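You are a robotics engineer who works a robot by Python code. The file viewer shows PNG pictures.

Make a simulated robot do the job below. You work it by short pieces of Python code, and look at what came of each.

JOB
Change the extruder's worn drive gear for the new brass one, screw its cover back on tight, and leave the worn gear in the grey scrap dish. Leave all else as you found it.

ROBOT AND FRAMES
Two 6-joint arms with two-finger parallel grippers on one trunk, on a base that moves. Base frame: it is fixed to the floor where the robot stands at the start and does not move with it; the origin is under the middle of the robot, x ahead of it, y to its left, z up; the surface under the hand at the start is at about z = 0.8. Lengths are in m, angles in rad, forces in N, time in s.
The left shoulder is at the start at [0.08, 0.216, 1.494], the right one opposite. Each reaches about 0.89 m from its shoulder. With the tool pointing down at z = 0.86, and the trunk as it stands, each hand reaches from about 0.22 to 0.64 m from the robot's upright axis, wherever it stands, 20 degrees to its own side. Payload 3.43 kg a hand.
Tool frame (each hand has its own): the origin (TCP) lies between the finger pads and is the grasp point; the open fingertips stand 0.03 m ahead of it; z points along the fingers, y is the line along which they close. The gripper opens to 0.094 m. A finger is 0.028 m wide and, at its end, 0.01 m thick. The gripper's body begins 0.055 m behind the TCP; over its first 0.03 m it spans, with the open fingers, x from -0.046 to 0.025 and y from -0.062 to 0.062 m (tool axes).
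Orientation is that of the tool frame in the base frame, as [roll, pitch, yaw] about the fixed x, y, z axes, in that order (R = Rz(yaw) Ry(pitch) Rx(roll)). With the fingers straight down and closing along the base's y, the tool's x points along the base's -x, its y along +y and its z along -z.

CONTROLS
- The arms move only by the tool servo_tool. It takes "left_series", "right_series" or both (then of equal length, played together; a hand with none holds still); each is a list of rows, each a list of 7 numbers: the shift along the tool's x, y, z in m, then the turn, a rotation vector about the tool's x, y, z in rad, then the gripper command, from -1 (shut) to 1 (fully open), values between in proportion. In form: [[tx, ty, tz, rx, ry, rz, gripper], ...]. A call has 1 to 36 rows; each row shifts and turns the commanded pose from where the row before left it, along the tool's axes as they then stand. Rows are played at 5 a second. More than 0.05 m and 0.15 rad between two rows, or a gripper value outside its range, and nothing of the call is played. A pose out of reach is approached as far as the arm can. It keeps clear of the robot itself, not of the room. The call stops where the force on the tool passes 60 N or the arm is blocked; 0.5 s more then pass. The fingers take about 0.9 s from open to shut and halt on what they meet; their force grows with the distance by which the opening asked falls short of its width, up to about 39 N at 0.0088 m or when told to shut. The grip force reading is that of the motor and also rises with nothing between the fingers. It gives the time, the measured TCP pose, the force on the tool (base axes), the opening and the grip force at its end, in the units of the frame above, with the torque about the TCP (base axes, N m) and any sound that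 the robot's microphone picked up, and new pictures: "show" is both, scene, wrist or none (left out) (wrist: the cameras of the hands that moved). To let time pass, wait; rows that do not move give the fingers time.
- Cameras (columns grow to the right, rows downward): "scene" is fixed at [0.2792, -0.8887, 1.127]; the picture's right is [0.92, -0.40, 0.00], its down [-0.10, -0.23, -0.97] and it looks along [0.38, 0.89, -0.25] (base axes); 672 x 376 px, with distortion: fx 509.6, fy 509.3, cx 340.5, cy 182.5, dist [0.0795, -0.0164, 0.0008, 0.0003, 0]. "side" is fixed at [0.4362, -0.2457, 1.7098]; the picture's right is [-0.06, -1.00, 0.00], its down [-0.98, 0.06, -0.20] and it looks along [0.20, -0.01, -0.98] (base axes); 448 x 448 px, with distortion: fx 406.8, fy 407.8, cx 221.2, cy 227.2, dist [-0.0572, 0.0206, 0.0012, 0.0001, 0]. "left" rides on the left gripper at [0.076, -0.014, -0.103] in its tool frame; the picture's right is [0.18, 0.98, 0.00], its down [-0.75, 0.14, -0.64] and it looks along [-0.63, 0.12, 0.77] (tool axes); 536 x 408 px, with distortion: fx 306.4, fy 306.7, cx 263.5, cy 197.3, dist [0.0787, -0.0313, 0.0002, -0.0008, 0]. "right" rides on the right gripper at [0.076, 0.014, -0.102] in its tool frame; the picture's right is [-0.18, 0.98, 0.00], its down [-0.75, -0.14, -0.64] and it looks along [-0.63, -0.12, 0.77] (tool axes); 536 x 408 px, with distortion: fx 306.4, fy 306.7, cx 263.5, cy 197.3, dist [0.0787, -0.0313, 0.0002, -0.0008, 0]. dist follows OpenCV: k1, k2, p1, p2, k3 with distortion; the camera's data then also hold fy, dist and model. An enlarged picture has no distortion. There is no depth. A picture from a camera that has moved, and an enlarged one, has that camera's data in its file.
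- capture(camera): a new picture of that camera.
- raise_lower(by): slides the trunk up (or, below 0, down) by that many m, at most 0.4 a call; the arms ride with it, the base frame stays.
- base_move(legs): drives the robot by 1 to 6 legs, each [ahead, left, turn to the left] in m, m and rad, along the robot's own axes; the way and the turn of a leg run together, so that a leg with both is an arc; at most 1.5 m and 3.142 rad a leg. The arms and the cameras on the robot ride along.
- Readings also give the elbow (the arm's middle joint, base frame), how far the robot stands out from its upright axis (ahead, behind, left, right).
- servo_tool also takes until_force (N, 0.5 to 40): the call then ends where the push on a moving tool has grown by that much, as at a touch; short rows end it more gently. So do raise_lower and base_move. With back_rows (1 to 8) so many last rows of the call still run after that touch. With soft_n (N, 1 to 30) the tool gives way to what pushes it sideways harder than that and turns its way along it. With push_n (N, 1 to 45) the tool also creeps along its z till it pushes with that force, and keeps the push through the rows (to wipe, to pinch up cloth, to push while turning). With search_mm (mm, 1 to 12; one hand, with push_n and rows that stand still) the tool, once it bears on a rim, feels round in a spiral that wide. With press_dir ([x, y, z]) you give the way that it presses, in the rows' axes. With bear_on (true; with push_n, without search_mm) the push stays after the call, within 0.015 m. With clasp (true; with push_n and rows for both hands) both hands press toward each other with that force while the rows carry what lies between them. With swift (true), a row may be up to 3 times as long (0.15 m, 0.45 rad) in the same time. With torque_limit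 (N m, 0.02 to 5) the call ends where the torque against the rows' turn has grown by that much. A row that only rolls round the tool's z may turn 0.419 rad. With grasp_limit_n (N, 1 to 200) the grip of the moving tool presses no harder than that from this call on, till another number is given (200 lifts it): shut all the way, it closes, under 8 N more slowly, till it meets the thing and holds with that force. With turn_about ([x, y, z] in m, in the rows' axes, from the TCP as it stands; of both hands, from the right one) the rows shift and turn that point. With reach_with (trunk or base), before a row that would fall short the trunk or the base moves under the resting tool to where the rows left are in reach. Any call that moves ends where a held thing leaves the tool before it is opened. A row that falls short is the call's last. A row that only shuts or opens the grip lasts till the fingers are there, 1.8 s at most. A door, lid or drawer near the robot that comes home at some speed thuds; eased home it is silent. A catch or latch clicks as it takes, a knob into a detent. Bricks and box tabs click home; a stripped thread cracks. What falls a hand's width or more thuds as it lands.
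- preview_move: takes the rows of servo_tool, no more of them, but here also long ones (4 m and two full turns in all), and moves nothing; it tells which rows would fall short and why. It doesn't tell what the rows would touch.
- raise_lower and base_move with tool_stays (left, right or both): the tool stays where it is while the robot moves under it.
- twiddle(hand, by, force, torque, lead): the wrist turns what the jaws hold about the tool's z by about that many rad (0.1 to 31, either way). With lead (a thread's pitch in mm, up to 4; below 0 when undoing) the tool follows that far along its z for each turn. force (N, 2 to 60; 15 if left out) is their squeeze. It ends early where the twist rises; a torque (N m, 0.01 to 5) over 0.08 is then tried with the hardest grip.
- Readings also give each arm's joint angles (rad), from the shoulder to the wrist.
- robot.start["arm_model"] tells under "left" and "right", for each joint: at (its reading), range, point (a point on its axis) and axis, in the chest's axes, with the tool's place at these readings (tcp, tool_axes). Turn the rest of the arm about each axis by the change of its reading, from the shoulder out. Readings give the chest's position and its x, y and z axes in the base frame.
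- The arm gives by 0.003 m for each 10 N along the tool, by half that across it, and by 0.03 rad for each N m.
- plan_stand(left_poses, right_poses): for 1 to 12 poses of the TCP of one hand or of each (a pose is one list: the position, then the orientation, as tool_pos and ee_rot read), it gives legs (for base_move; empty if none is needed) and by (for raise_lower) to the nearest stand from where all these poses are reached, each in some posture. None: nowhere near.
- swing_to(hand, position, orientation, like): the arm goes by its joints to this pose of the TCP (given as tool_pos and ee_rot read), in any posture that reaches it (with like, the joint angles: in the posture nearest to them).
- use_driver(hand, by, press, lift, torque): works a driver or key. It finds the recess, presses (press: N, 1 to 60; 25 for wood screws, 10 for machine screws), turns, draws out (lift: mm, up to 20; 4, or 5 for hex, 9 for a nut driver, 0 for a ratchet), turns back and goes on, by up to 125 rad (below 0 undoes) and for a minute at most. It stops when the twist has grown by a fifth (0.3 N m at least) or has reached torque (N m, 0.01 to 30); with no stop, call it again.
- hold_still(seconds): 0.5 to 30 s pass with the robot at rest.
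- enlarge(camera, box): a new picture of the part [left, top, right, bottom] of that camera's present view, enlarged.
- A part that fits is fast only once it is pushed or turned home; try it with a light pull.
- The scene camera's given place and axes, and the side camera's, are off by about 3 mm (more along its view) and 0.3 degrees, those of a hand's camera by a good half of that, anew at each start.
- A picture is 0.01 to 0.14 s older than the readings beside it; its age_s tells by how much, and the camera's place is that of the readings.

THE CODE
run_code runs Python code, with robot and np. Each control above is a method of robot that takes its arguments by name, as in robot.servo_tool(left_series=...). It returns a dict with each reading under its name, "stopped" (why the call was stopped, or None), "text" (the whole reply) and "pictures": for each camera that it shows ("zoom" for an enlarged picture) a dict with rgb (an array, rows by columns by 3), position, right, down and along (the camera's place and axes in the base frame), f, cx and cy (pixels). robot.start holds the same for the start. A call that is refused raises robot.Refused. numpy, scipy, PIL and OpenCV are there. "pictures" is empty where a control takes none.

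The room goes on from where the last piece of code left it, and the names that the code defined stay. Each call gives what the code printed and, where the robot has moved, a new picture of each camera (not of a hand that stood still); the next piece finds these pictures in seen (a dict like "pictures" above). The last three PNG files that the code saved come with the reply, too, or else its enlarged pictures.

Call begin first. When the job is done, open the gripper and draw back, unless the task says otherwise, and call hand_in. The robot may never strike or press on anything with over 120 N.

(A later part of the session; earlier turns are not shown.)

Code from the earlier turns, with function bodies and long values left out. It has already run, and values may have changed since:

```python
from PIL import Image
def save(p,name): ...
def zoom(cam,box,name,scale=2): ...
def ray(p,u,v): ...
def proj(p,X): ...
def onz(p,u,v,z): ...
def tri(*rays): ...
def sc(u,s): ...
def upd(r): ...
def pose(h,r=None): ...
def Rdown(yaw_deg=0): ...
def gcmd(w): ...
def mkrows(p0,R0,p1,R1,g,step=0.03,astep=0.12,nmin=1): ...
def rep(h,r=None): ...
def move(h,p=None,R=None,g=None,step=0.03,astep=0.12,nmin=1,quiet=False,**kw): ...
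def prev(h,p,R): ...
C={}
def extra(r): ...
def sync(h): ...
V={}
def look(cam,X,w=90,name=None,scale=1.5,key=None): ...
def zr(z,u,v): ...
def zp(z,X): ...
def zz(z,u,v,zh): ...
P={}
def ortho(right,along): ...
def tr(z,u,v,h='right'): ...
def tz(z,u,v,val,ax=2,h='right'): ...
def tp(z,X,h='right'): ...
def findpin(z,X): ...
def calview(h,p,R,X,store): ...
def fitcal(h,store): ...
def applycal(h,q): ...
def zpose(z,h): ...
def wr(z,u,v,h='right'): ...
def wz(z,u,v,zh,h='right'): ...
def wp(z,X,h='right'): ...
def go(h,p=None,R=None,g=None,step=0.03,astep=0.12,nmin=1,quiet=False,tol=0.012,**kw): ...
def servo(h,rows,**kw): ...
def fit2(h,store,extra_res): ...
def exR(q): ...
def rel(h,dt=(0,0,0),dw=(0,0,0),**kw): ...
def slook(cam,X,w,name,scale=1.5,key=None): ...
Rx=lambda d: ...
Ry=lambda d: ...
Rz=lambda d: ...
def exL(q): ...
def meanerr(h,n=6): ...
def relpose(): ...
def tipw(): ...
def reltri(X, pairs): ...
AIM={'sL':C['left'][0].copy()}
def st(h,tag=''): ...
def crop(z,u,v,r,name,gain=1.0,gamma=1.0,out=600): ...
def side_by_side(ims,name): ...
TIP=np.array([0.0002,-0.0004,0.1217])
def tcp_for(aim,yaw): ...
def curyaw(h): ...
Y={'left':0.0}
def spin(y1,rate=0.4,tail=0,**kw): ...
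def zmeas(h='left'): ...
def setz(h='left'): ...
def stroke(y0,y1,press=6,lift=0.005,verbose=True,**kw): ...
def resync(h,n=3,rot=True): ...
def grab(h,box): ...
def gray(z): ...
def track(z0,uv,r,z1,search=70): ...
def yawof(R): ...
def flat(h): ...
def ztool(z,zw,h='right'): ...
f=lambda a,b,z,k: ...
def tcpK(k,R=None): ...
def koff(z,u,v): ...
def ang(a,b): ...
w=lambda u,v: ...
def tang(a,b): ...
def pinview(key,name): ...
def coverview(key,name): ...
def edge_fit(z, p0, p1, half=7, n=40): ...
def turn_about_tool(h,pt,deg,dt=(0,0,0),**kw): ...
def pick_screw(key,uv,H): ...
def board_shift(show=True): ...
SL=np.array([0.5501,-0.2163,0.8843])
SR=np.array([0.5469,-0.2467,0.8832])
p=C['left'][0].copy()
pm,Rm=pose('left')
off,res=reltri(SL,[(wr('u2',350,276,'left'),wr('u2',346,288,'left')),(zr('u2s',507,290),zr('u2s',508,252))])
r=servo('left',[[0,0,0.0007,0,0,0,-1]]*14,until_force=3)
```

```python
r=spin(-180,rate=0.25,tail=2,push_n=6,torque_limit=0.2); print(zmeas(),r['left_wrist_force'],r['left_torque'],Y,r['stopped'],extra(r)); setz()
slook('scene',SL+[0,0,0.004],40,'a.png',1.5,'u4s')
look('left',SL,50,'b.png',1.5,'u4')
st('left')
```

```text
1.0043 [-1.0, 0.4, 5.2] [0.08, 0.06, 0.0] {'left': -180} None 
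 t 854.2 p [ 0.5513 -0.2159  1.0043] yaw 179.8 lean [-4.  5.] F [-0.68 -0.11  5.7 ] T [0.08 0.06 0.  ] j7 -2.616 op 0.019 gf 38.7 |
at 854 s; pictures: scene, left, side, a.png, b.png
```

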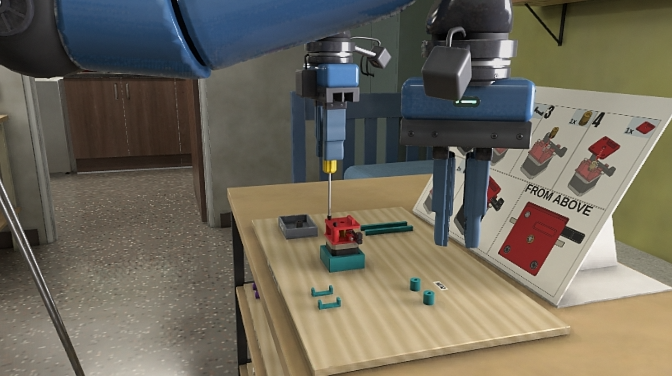

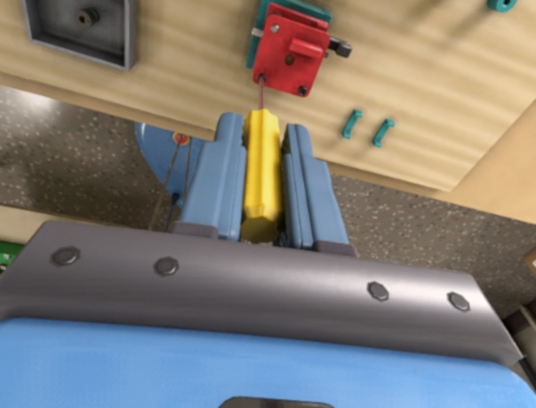

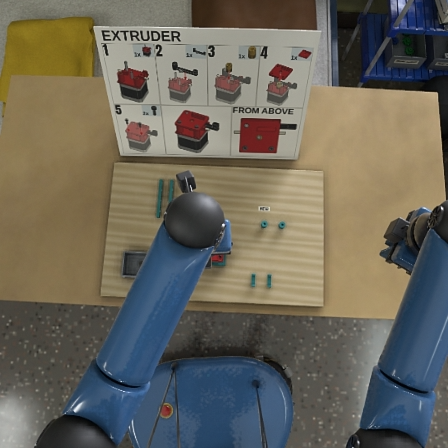

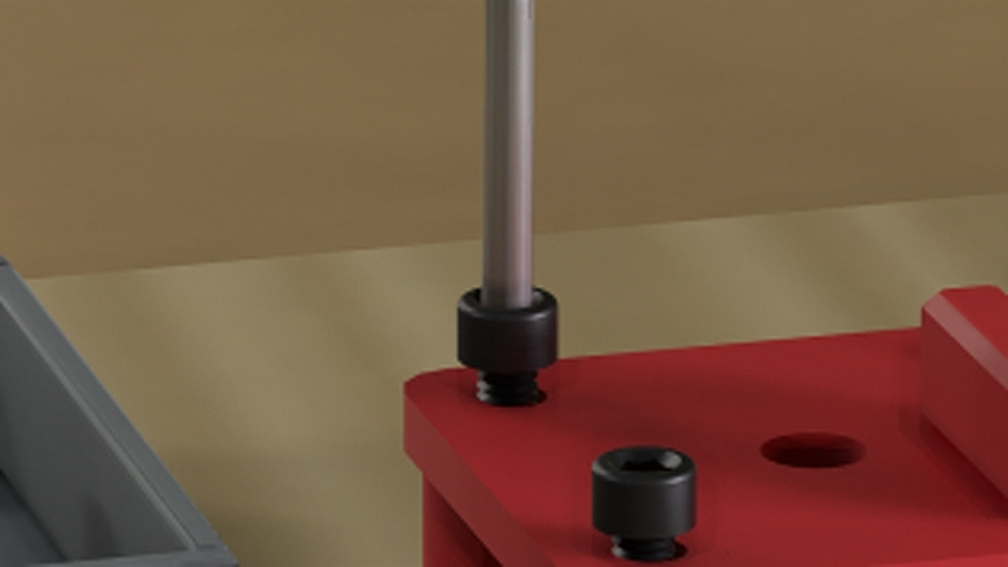

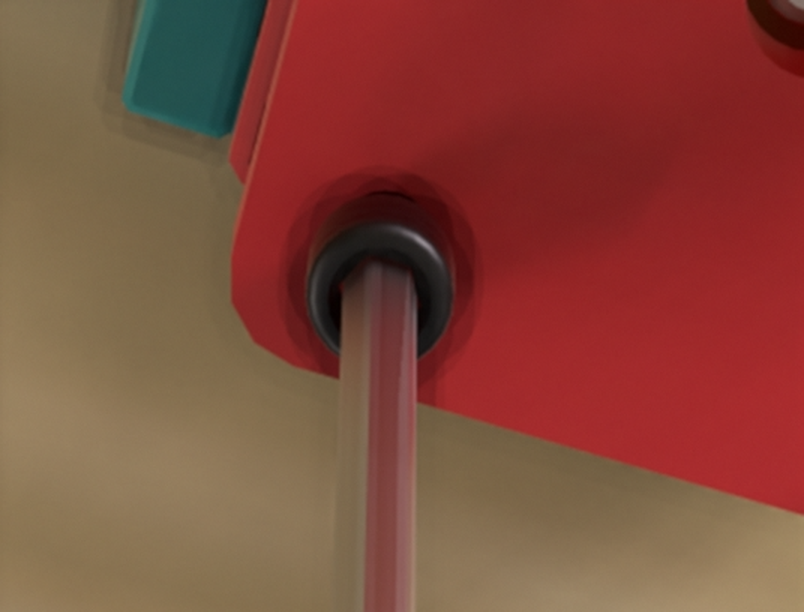

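```python
def liftout(d=0.007):
    servo('left',[[0,0,-d/4,0,0,0,-1]]*4); setz()
def strip(keys,name,box=(330,200,760,567)):
    ims=[Image.fromarray(np.array(V[k]['rgb']).astype('uint8')).resize((1008,567)).crop(box) for k in keys]
    W=sum(i.width for i in ims); o=Image.new('RGB',(W,ims[0].height)); x=0
    for i in ims: o.paste(i,(x,0)); x+=i.width
    o.save(name)
from PIL import Image
liftout()
ks=[]
for i in range(3):
    s=stroke(120,-180,press=6,lift=0.007,torque_limit=0.2)
    slook('scene',SL+[0,0,0.004],40,'tmp.jpg',1.5,'v%d'%i); ks.append('v%d'%i)
    if s is None or s[2]: break
strip(ks,'a.png')
st('left'); print(C['left'][0])
```

```text
touch z 1.0046 [0.3 0.6 1.1] end z 1.0025 F [-1.1  0.4  5.2] T [ 0.06  0.06 -0.02] yaw -180 None
touch z 1.0033 [-0.2 -0.3  1.7] end z 1.0018 F [0.  0.3 5.9] T [0.02 0.06 0.01] yaw -180 None
touch z 1.0032 [-0.9 -0.5 -0.9] end z 1.0017 F [-1.   1.5  7.2] T [ 0.06  0.13 -0.01] yaw -180 None
 t 886.9 p [ 0.5507 -0.2144  1.0049] yaw 179.9 lean [-1. -4.] F [ 0.6 -0.7 -5.3] T [-0.15 -0.09  0.02] j7 -2.62 op 0.019 gf 38.9 | 
[ 0.5527 -0.214   1.0042]
at 887 s; pictures: scene, side, a.png
```

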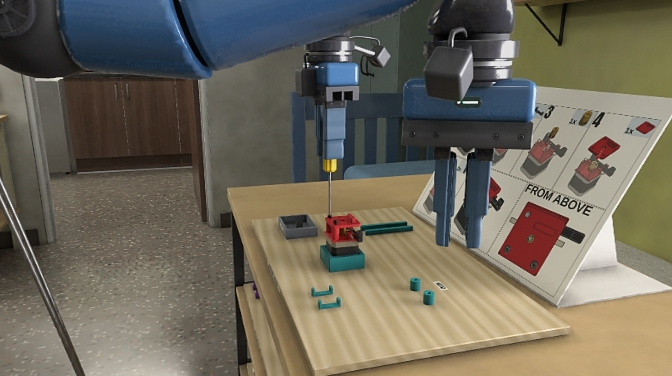

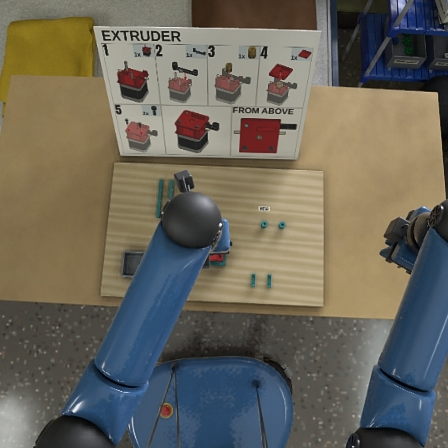

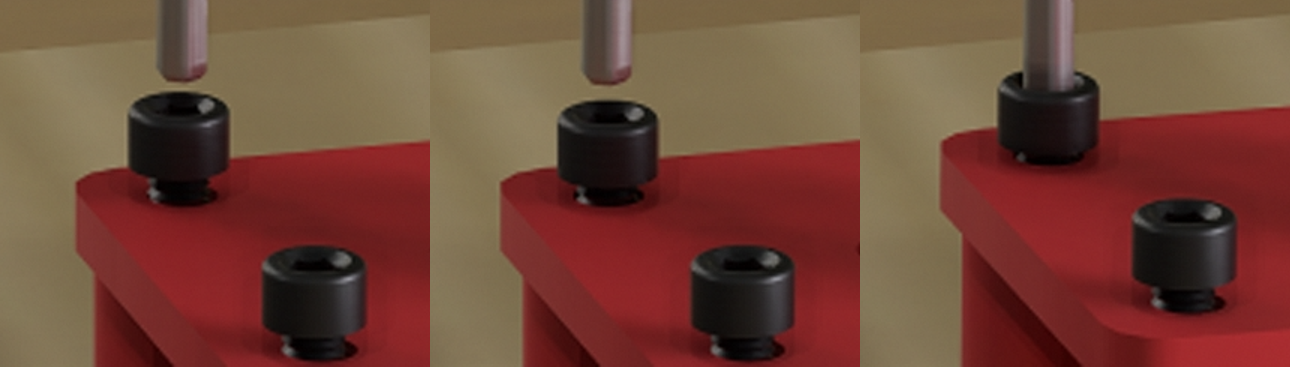

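```python
slook('scene',P['hole']-[0,0,0.025],120,'a.png',1.5,'v3')
r=servo('left',[[0,0,0.0005,0,0,0,-1]]*7+[[0,0,0,0,0,0,-1]]*2); print(zmeas(),r['left_wrist_force'],r['left_torque'],extra(r)); 
slook('scene',P['hole']-[0,0,0.025],120,'b.png',1.5,'v4')
slook('scene',SL+[0,0,0.004],40,'c.png',1.5,'v4s')
```

```text
1.0022 [0.4, -1.6, -2.1] [-0.14, -0.05, -0.01]
at 889 s; pictures: scene, side, a.png, b.png, c.png
```

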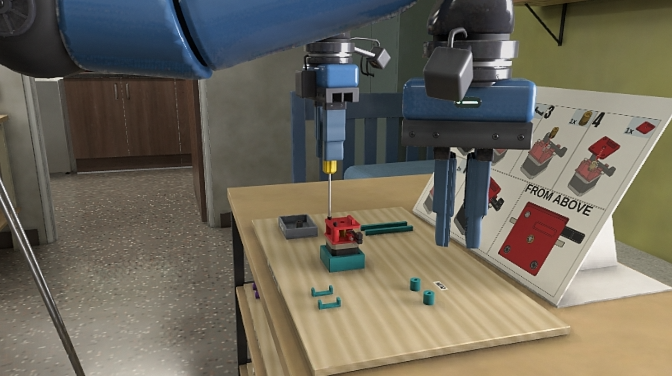

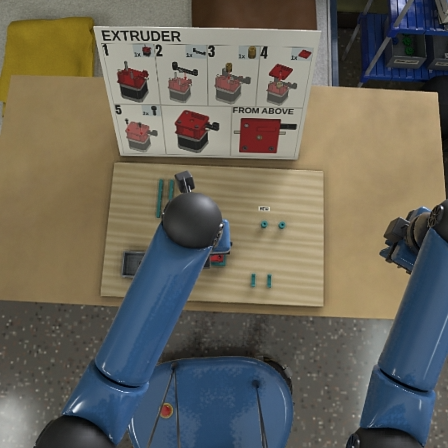

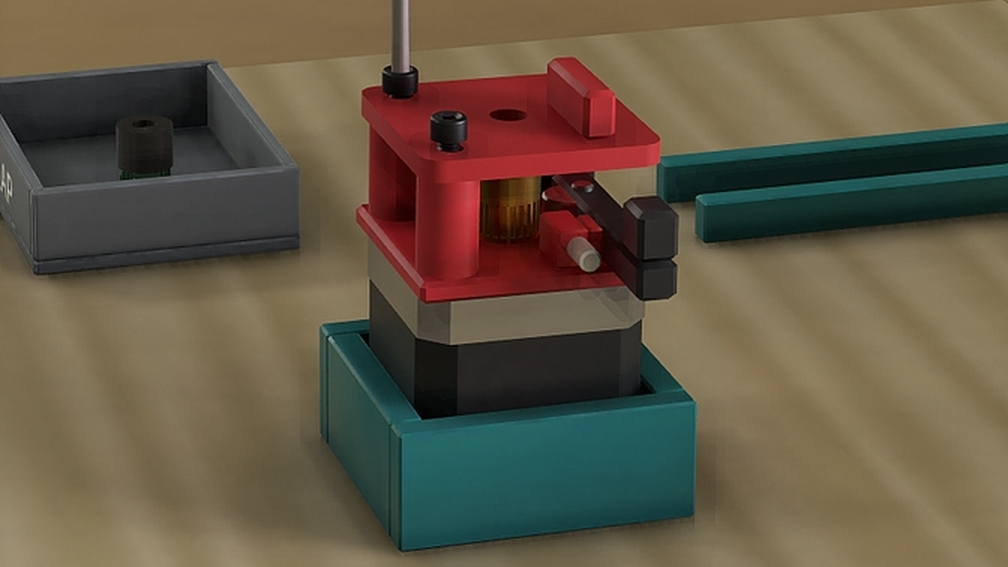

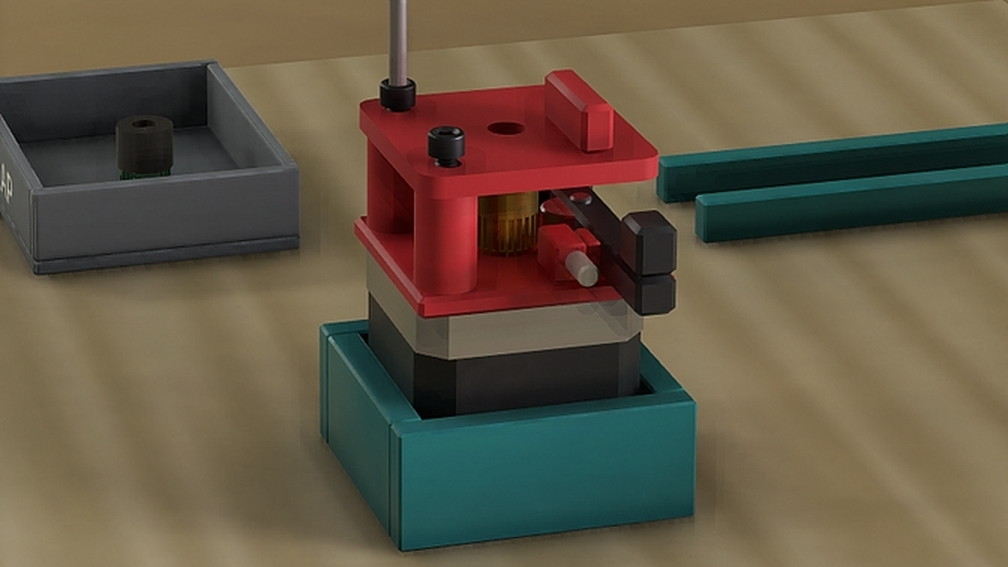

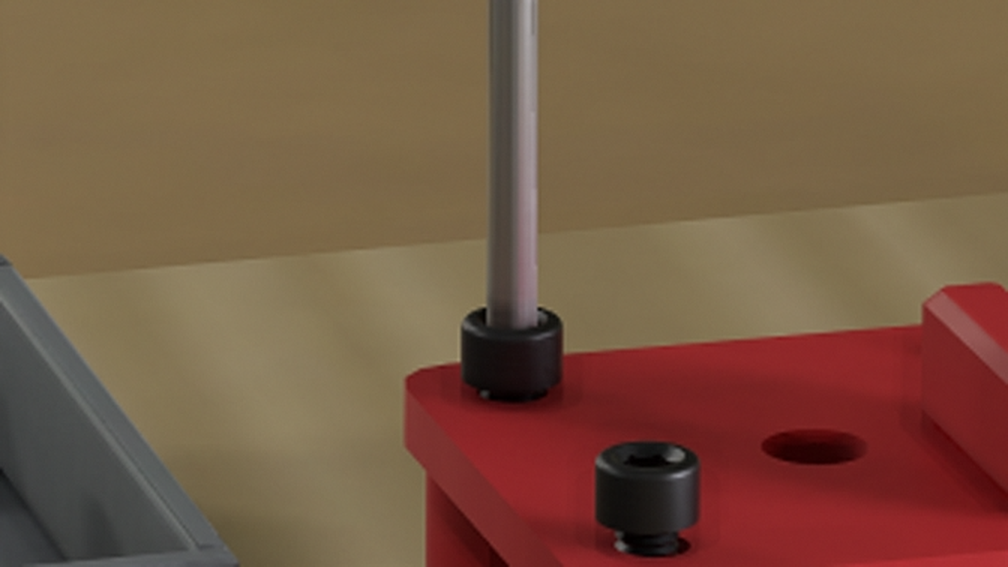

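```python
r=servo('left',[[0,0,0.0004,0,0,0,-1]]*2+[[0,0,0,0,0,0,-1]]*3); print(zmeas(),r['left_wrist_force'],r['left_torque'],extra(r)); setz()
r=spin(Y['left']+5,rate=0.03,tail=3); print(zmeas(),r['left_wrist_force'],r['left_torque'],extra(r))
r=servo('left',[[0,0,-0.0007,0,0,0,-1]]*10,until_force=2.5); print(zmeas(),r['left_wrist_force'],r['left_torque'],extra(r)); setz()
slook('scene',SL+[0,0,0.004],40,'c.png',1.5,'v5s')
```

```text
1.002 [-1.0, -0.7, -0.1] [-0.09, 0.05, 0.03] 
1.0023 [-0.7, 0.3, 2.0] [0.0, 0.04, -0.01] 
1.0026 [0.3, -0.4, 0.3] [-0.03, -0.01, 0.01] stopped in row 4 (left hand): the force on the tool changed by as much as was asked; the commanded pose now lies on the row's line, as far along as the tool got
at 893 s; pictures: scene, left, side, c.png
```

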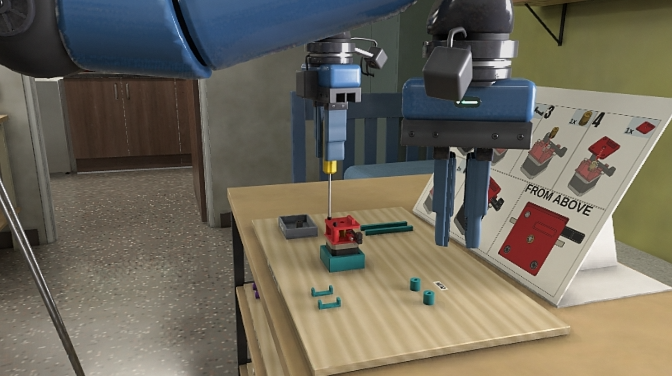

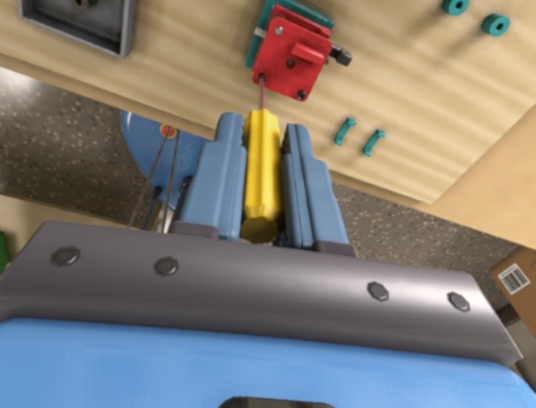

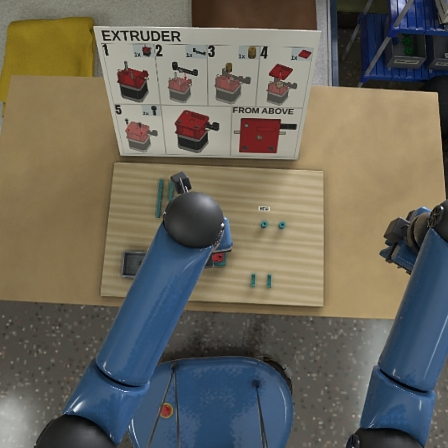

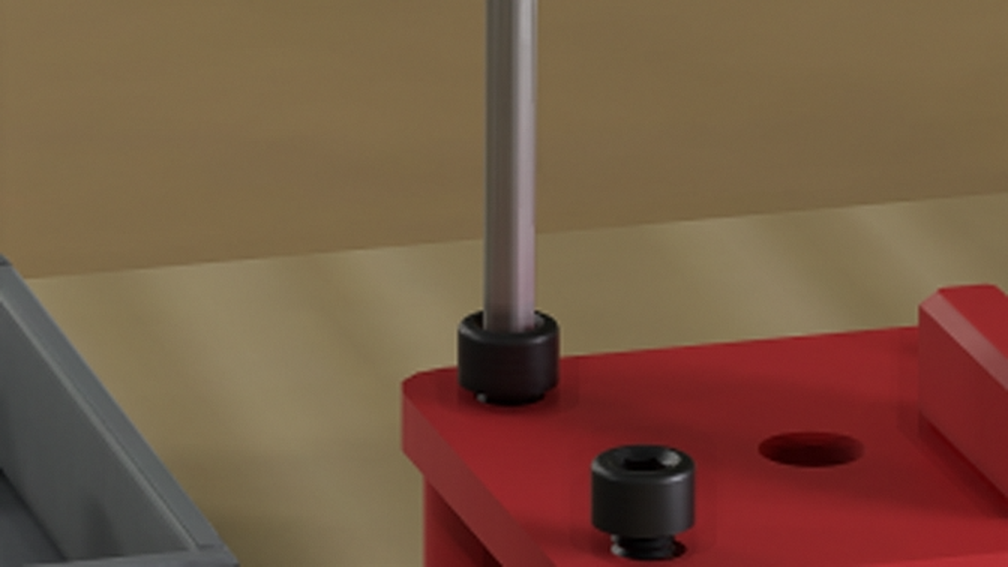

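```python
r=servo('left',[[0,0,-0.0007,0,0,0,-1]]*10,until_force=2.5); print(zmeas(),r['left_wrist_force'],r['left_torque'],extra(r)); setz()
slook('scene',SL+[0,0,0.004],40,'c.png',1.5,'v6s')
look('left',SL,50,'b.png',1.5,'v6')
```

```text
1.0023 [0.3, 0.5, -0.8] [-0.01, 0.1, 0.0] stopped in row 4 (left hand): the force on the tool changed by as much as was asked; the commanded pose now lies on the row's line, as far along as the tool got
at 894 s; pictures: scene, side, c.png, b.png
```

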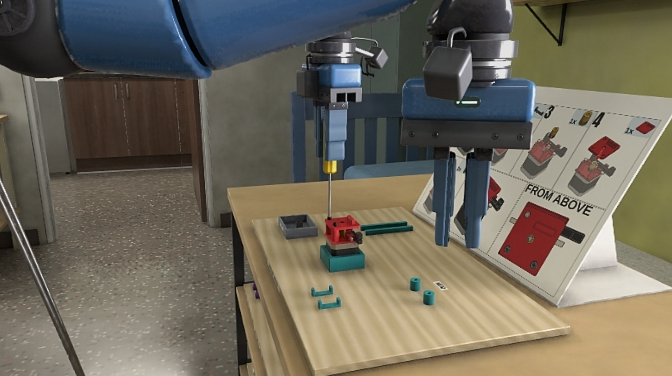

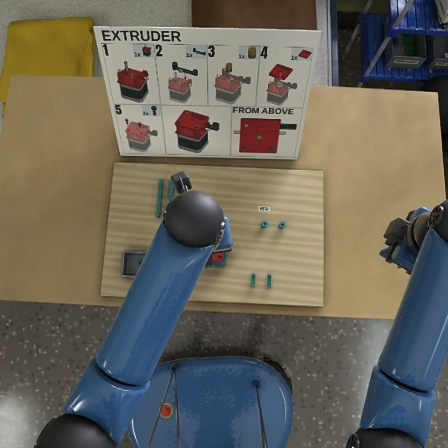

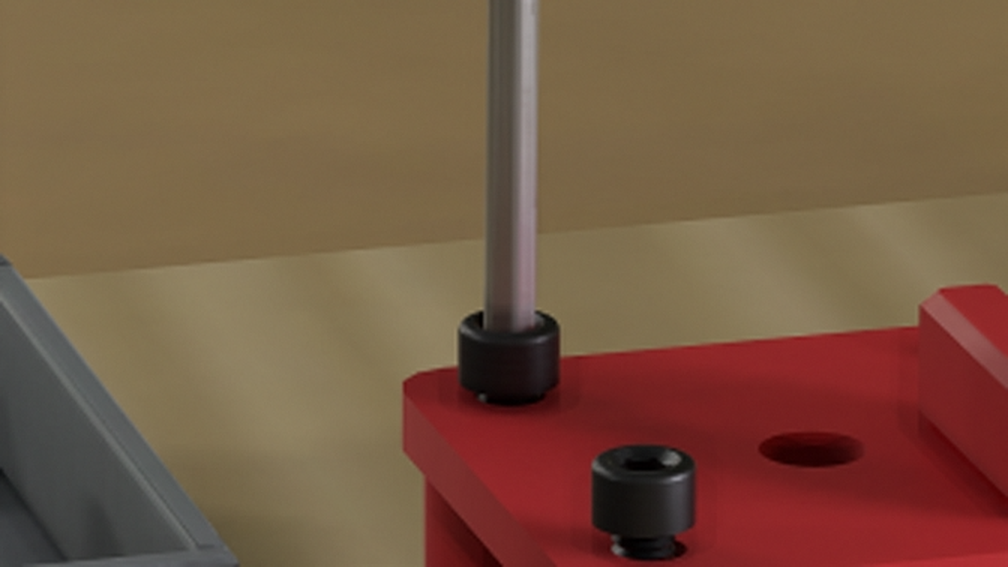

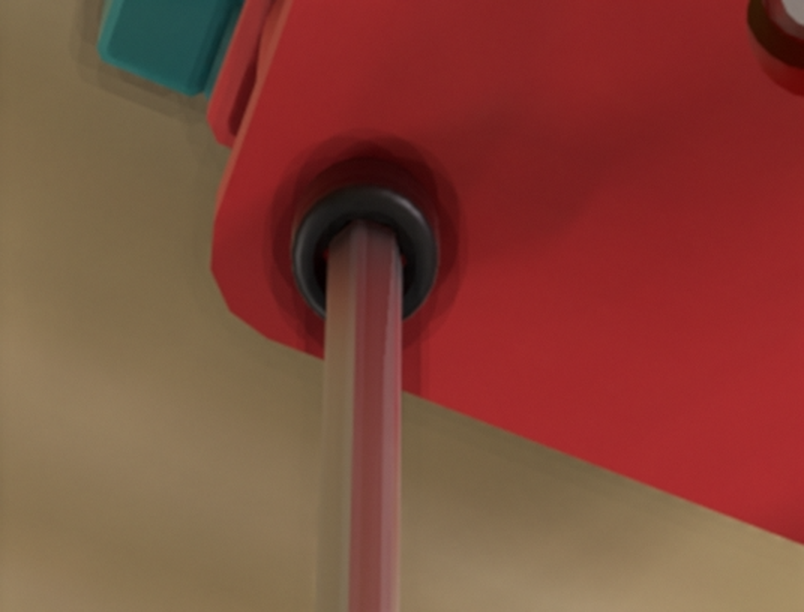

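```python
def meanF(s=1.0):
    r=upd(robot.hold_still(seconds=s)); F=np.array(r['left_wrist_force']); T=np.array(r['left_torque']); print('F',F,'T',T,'z',zmeas()); return F,T
meanF()
def wig(n=10,dz=0.0005,a=0.05,uf=3.5):
    rows=[]
    seq=[a,-a,-a,a]
    for i in range(n): rows.append([0,0,-dz,0,0,seq[i%4],-1])
    r=servo('left',rows,turn_about=[float(x) for x in TIP],until_force=uf)
    R2=pose('left')[1]; ym=np.degrees(np.arctan2(-R2[1,0],-R2[0,0])); y1=ym+360*np.round((Y['left']-ym)/360)
    p,R=C['left']; C['left']=[p+R@TIP-Rdown(y1)@TIP,Rdown(y1)]; Y['left']=y1; setz()
    print(zmeas(),r['left_wrist_force'],r['left_torque'],Y,extra(r)); return r
wig(12,0.0005,0.06,3.0)
slook('scene',SL+[0,0,0.004],40,'c.png',1.5,'v7s')
```

```text
F [-1.1  0.1  0.5] T [0.03 0.08 0.  ] z 1.0022
1.0084 [-0.4, -0.6, -0.9] [0.05, -0.02, -0.03] {'left': np.float64(-175.1871545209011)}
at 898 s; pictures: scene, left, side, c.png
```

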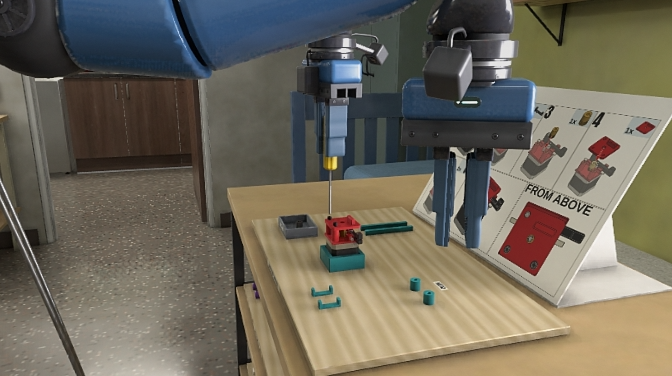

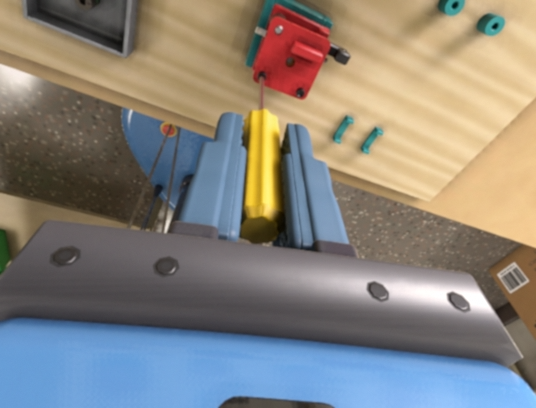

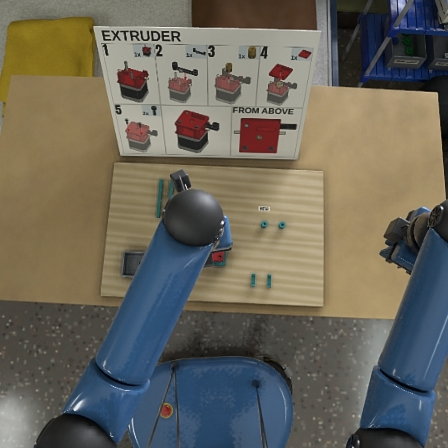

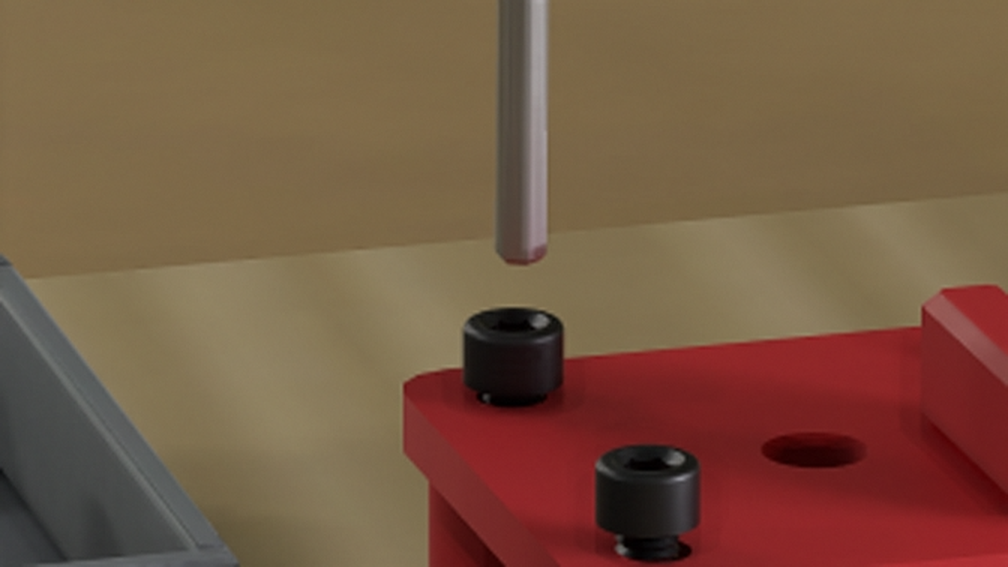

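```python
AIM['L2']=C['left'][0].copy(); AIM['L2tip']=C['left'][0]+C['left'][1]@TIP
rel('left',dw=[0,0,0.005],step=0.003)
spin(120)
tipc=C['left'][0]+C['left'][1]@TIP
d=SR-SL
go('left',C['left'][0]+[d[0]-0.0005,d[1],0],step=0.01)
p=C['left'][0].copy(); p[2]=1.0075
go('left',p,step=0.002)
pm,Rm=pose('left'); print('tip',pm+Rm@TIP, C['left'][0])
look('left',SR+[0,0,0.002],50,'a.png',1.5,'r1')
slook('scene',SR+[0,0,0.004],40,'b.png',1.5,'r1s')
```

```text
left t 898.5 pos [ 0.5524 -0.2171  1.0132] err [-0.3 -3.1  0.5] mrad [ 3.  4. -0.] F [-0.4  0.7 -0.3] op 0.019 gf 39.1 
left t 902.7 pos [ 0.547  -0.2461  1.0134] err [-1.8 -2.   0.7] mrad [-1.  4.  0.] F [ 0.4  0.8 -0.9] op 0.019 gf 38.7 
left t 903.4 pos [ 0.5491 -0.2459  1.01  ] err [ 0.3 -1.8  2.5] mrad [-2.  4. -4.] F [-0.4 -0.3 -1. ] op 0.019 gf 38.9 
tip [ 0.5491 -0.2462  0.8883] [ 0.5488 -0.2441  1.0075]
at 903 s; pictures: scene, left, side, a.png, b.png
```

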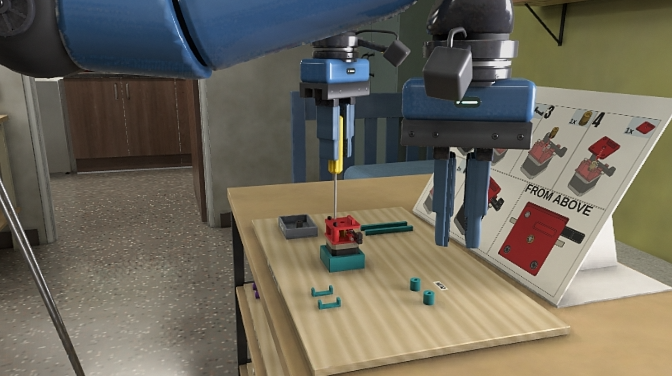

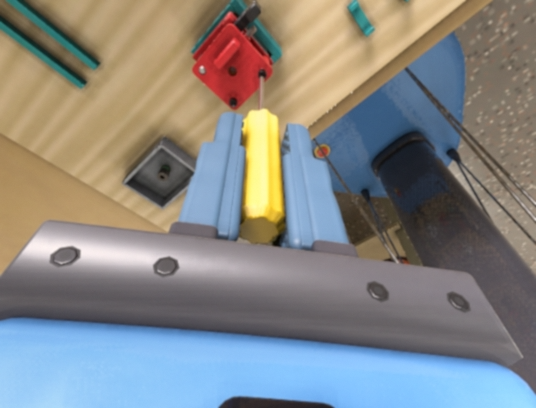

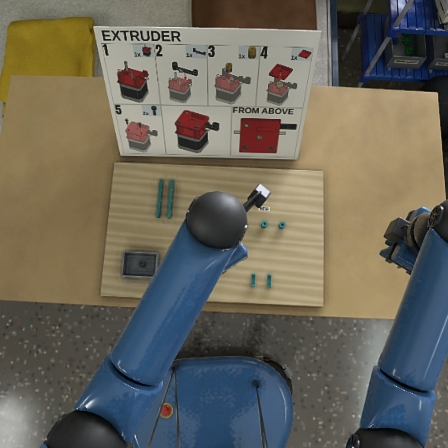

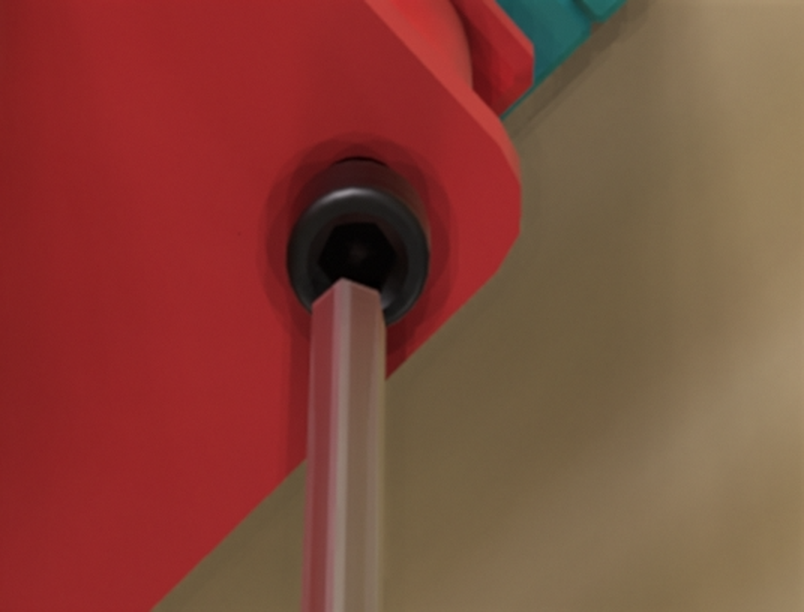

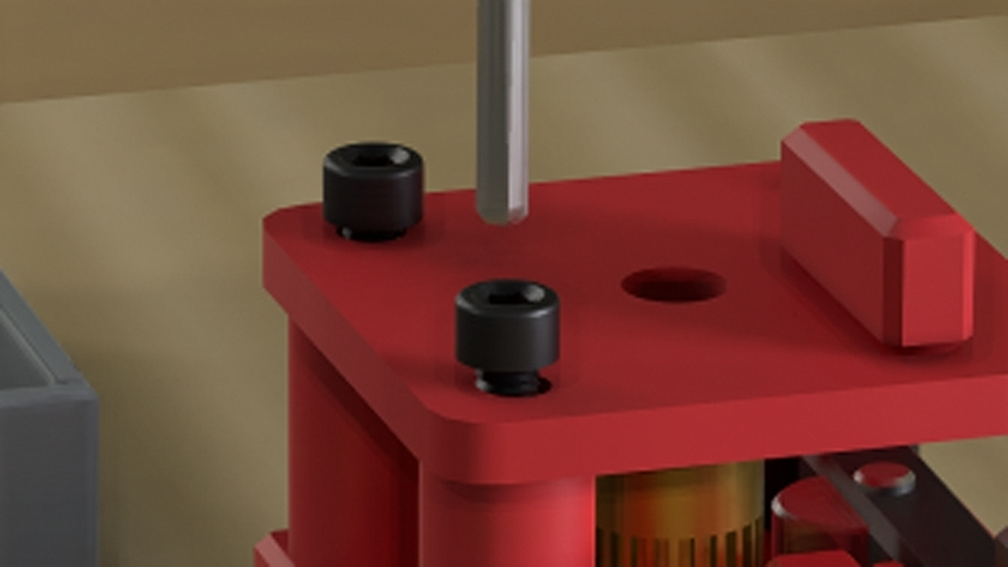

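```python
off,res=reltri(SR,[(wr('r1',358,258,'left'),wr('r1',346,304,'left')),(zr('r1s',508,294),zr('r1s',502,218))])
print(off*1000,res)
rel('left',dw=[-0.7*off[0],-0.7*off[1],-0.002],nmin=3)
look('left',SR+[0,0,0.002],50,'a.png',1.5,'r2')
slook('scene',SR+[0,0,0.004],40,'b.png',1.5,'r2s')
```

```text
[0.0128 0.7385 4.6512] [0.0001 0.0001]
left t 904.3 pos [ 0.548  -0.2456  1.0061] err [-0.7 -1.   0.6] mrad [-1.  4. -2.] F [ 1.1 -0.2 -0.6] op 0.019 gf 38.8
at 904 s; pictures: scene, left, side, a.png, b.png
```

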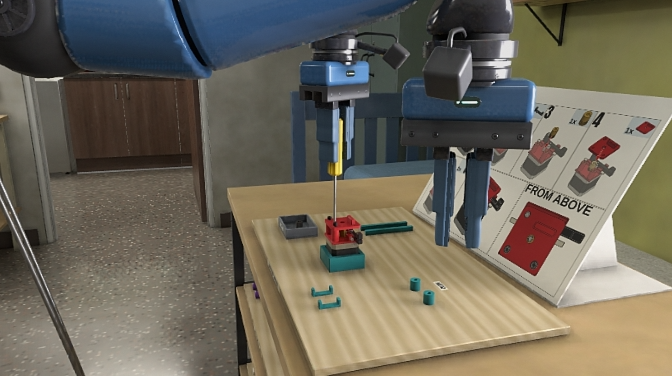

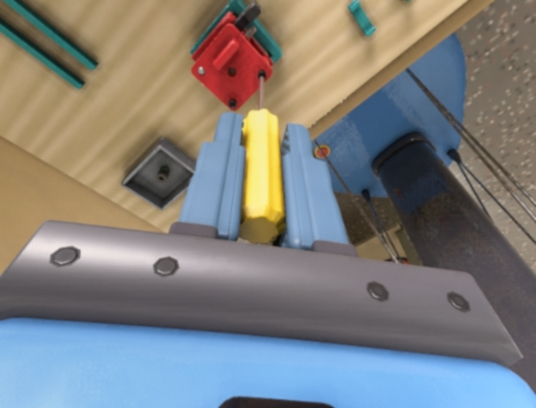

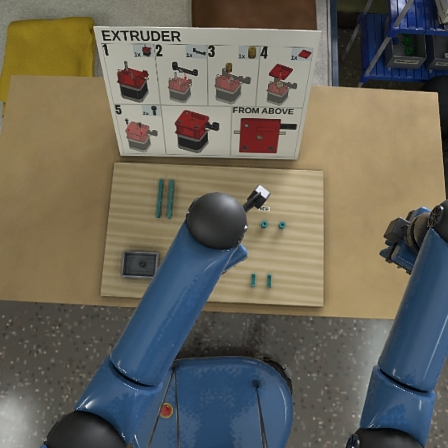

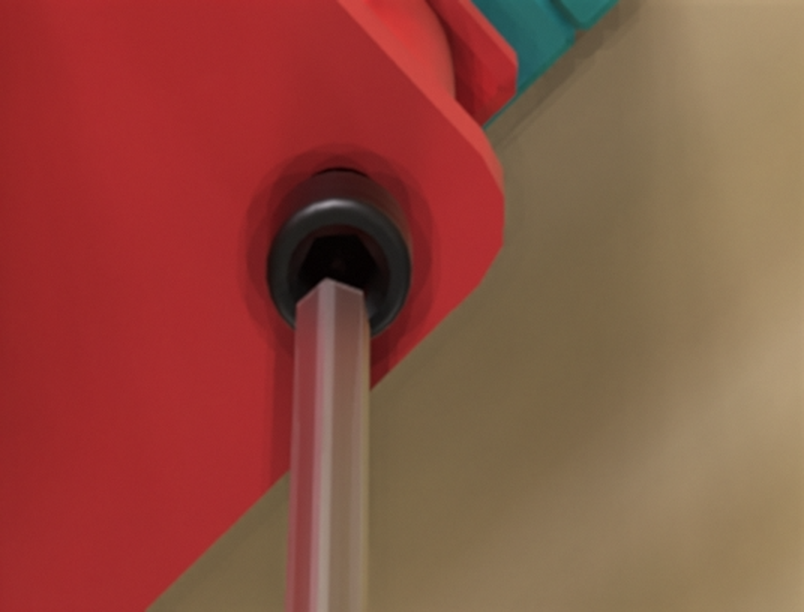

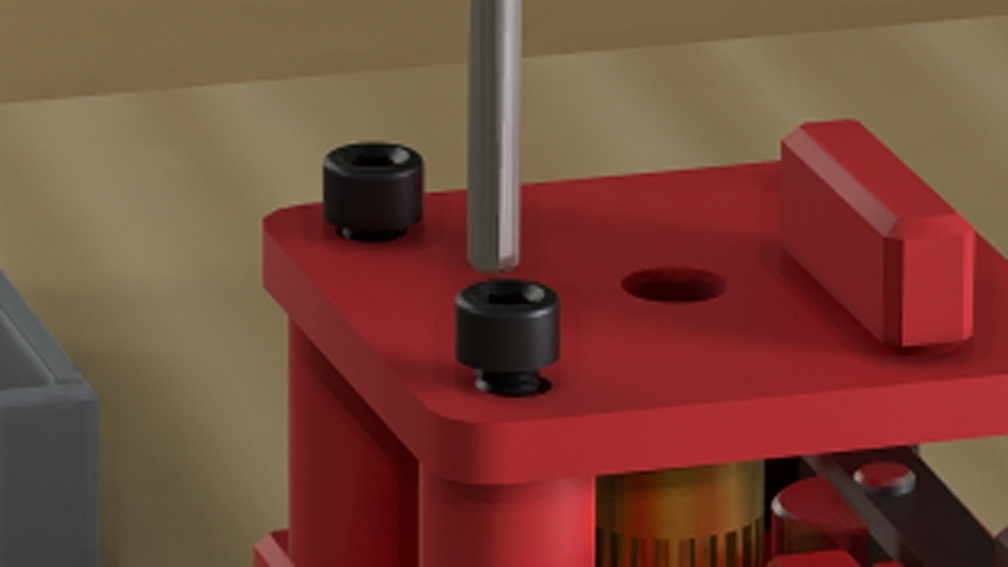

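```python
off,res=reltri(SR,[(wr('r2',340,270,'left'),wr('r2',330,304,'left')),(zr('r2s',508,294),zr('r2s',494,266))])
print(off*1000,res)
rel('left',dw=[-0.8*off[0],-0.8*off[1],0],nmin=3)
look('left',SR+[0,0,0.002],50,'a.png',1.5,'r3')
slook('scene',SR+[0,0,0.004],40,'b.png',1.5,'r3s')
```

```text
[-0.3827  1.0821  1.4932] [0.0001 0.0001]
left t 905.4 pos [ 0.5485 -0.2455  1.0057] err [-0.5 -0.1  0.2] mrad [-1.  4. -3.] F [ 0.1 -0.1 -0.4] op 0.019 gf 39.0
at 905 s; pictures: scene, side, a.png, b.png
```

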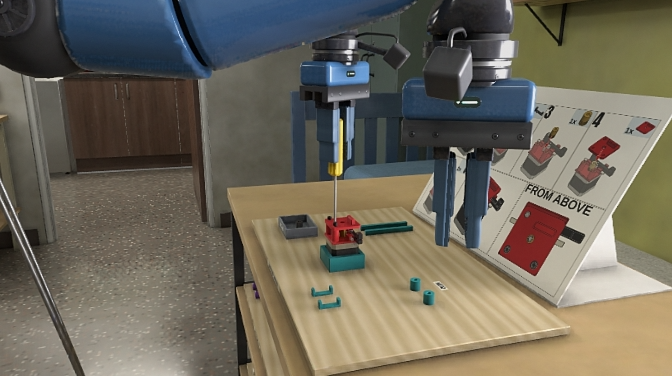

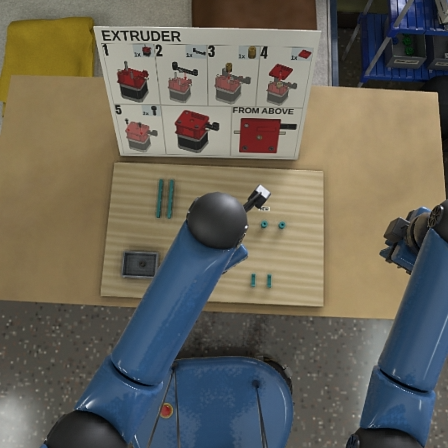

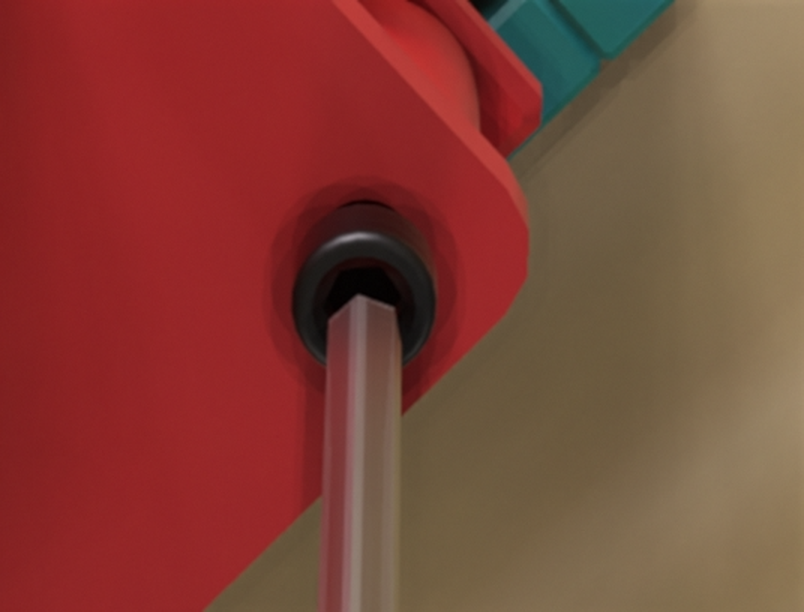

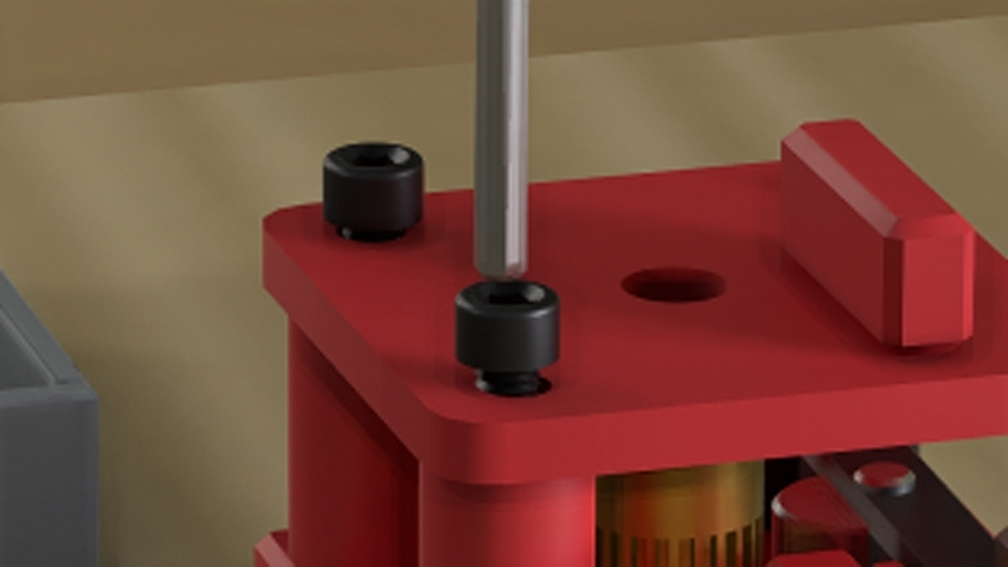

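```python
def unload():
    # take the push off
    for i in range(4):
        r=upd(robot.hold_still(seconds=0.5)); fz=r['left_wrist_force'][2]
        if fz<1.5: break
        servo('left',[[0,0,-min(0.001,0.0003*fz)/2,0,0,0,-1]]*2+[[0,0,0,0,0,0,-1]])
    setz(); print('  unloaded F',r['left_wrist_force'],'T',r['left_torque'],'z',zmeas())
    return np.array(r['left_torque'])
def out(tries=3):
    z0=zmeas()
    for i in range(tries):
        r=wig(12,0.0005,0.06,3.0)
        if not r['stopped']: return True
        if zmeas()-z0>0.0055: return True
    return False
def stroke2(y0=120,y1=-175,press=6,tl=0.2,rate=0.25):
    if abs(Y['left']-y0)>0.5: spin(y0,rate=0.4)
    r=servo('left',[[0,0,0.0008,0,0,0,-1]]*14,until_force=3); z0=zmeas(); F0=np.array(r['left_wrist_force'])
    if not r['stopped']: print('no touch'); setz(); return None
    r=spin(y1,rate=rate,tail=2,push_n=press,torque_limit=tl); z1=zmeas()
    print('touch z %.4f'%z0,F0,'end z %.4f'%z1,'F',np.array(r['left_wrist_force']),'T',np.array(r['left_torque']),'yaw %.0f'%Y['left'],extra(r))
    setz(); return r
r=stroke2()
slook('scene',SR+[0,0,0.004],40,'a.png',1.5,'r4s')
if r is not None and not r['stopped']:
    unload(); print(out())
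slook('scene',SR+[0,0,0.004],40,'b.png',1.5,'r5s')
```

```text
touch z 1.0040 [-0.5  1.   1. ] end z 1.0027 F [0.2 0.6 5.1] T [ 0.18  0.01 -0.07] yaw -175 
  unloaded F [1.3, 1.3, -0.1] T [0.1, -0.07, 0.01] z 1.0027
1.0077 [-0.3, -0.2, -0.5] [0.01, 0.01, -0.01] {'left': np.float64(-174.95797140284876)} 
True
at 918 s; pictures: scene, left, side, a.png, b.png
```

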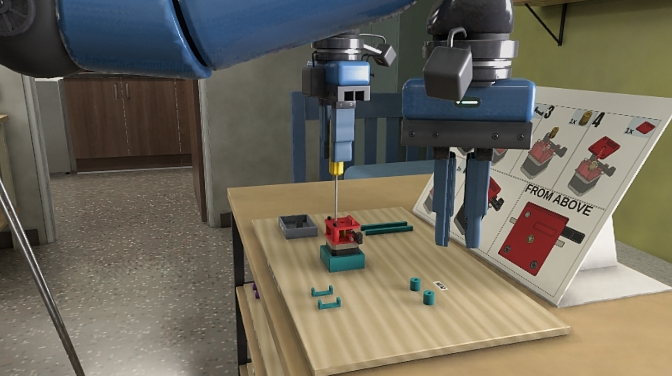

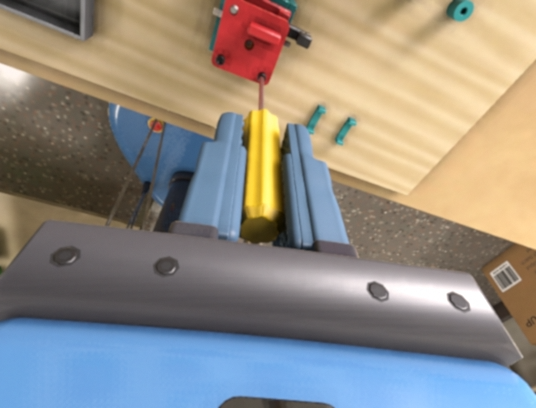

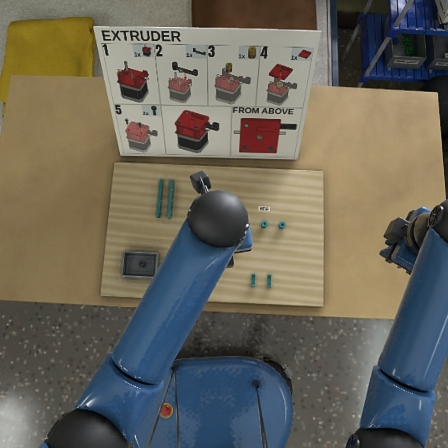

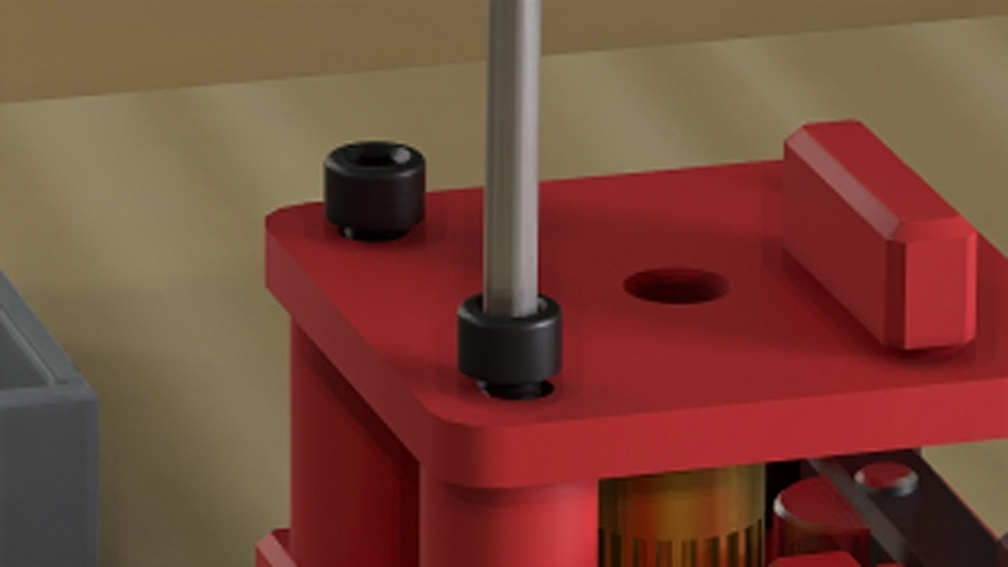

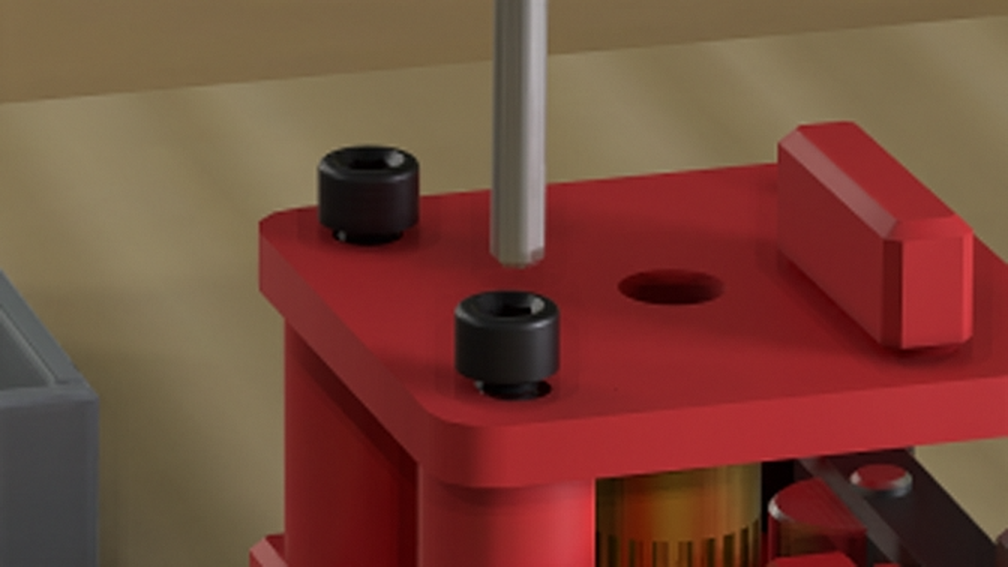

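```python
rel('left',dw=[0,0.0003,0],nmin=1,quiet=True)
spin(120,rate=0.4)
slook('scene',SR+[0,0,0.004],40,'tmp.jpg',1.5,'r6a')
r=stroke2()
slook('scene',SR+[0,0,0.004],40,'tmp.jpg',1.5,'r6b')
if r is not None and not r['stopped']:
    unload(); print(out())
slook('scene',SR+[0,0,0.004],40,'tmp.jpg',1.5,'r6c')
strip(['r6a','r6b','r6c'],'a.png',(260,100,690,500))
```

```text
touch z 1.0032 [ 0.7 -0.6  0.5] end z 1.0020 F [1.3 0.4 3.4] T [-0.03 -0.09  0.01] yaw -175 
  unloaded F [-0.8, 0.2, 0.6] T [0.0, 0.03, 0.0] z 1.002
1.0076 [-0.2, 0.0, -0.6] [-0.02, -0.01, -0.02] {'left': np.float64(-175.129858741388)} 
True
at 935 s; pictures: scene, side, a.png
```

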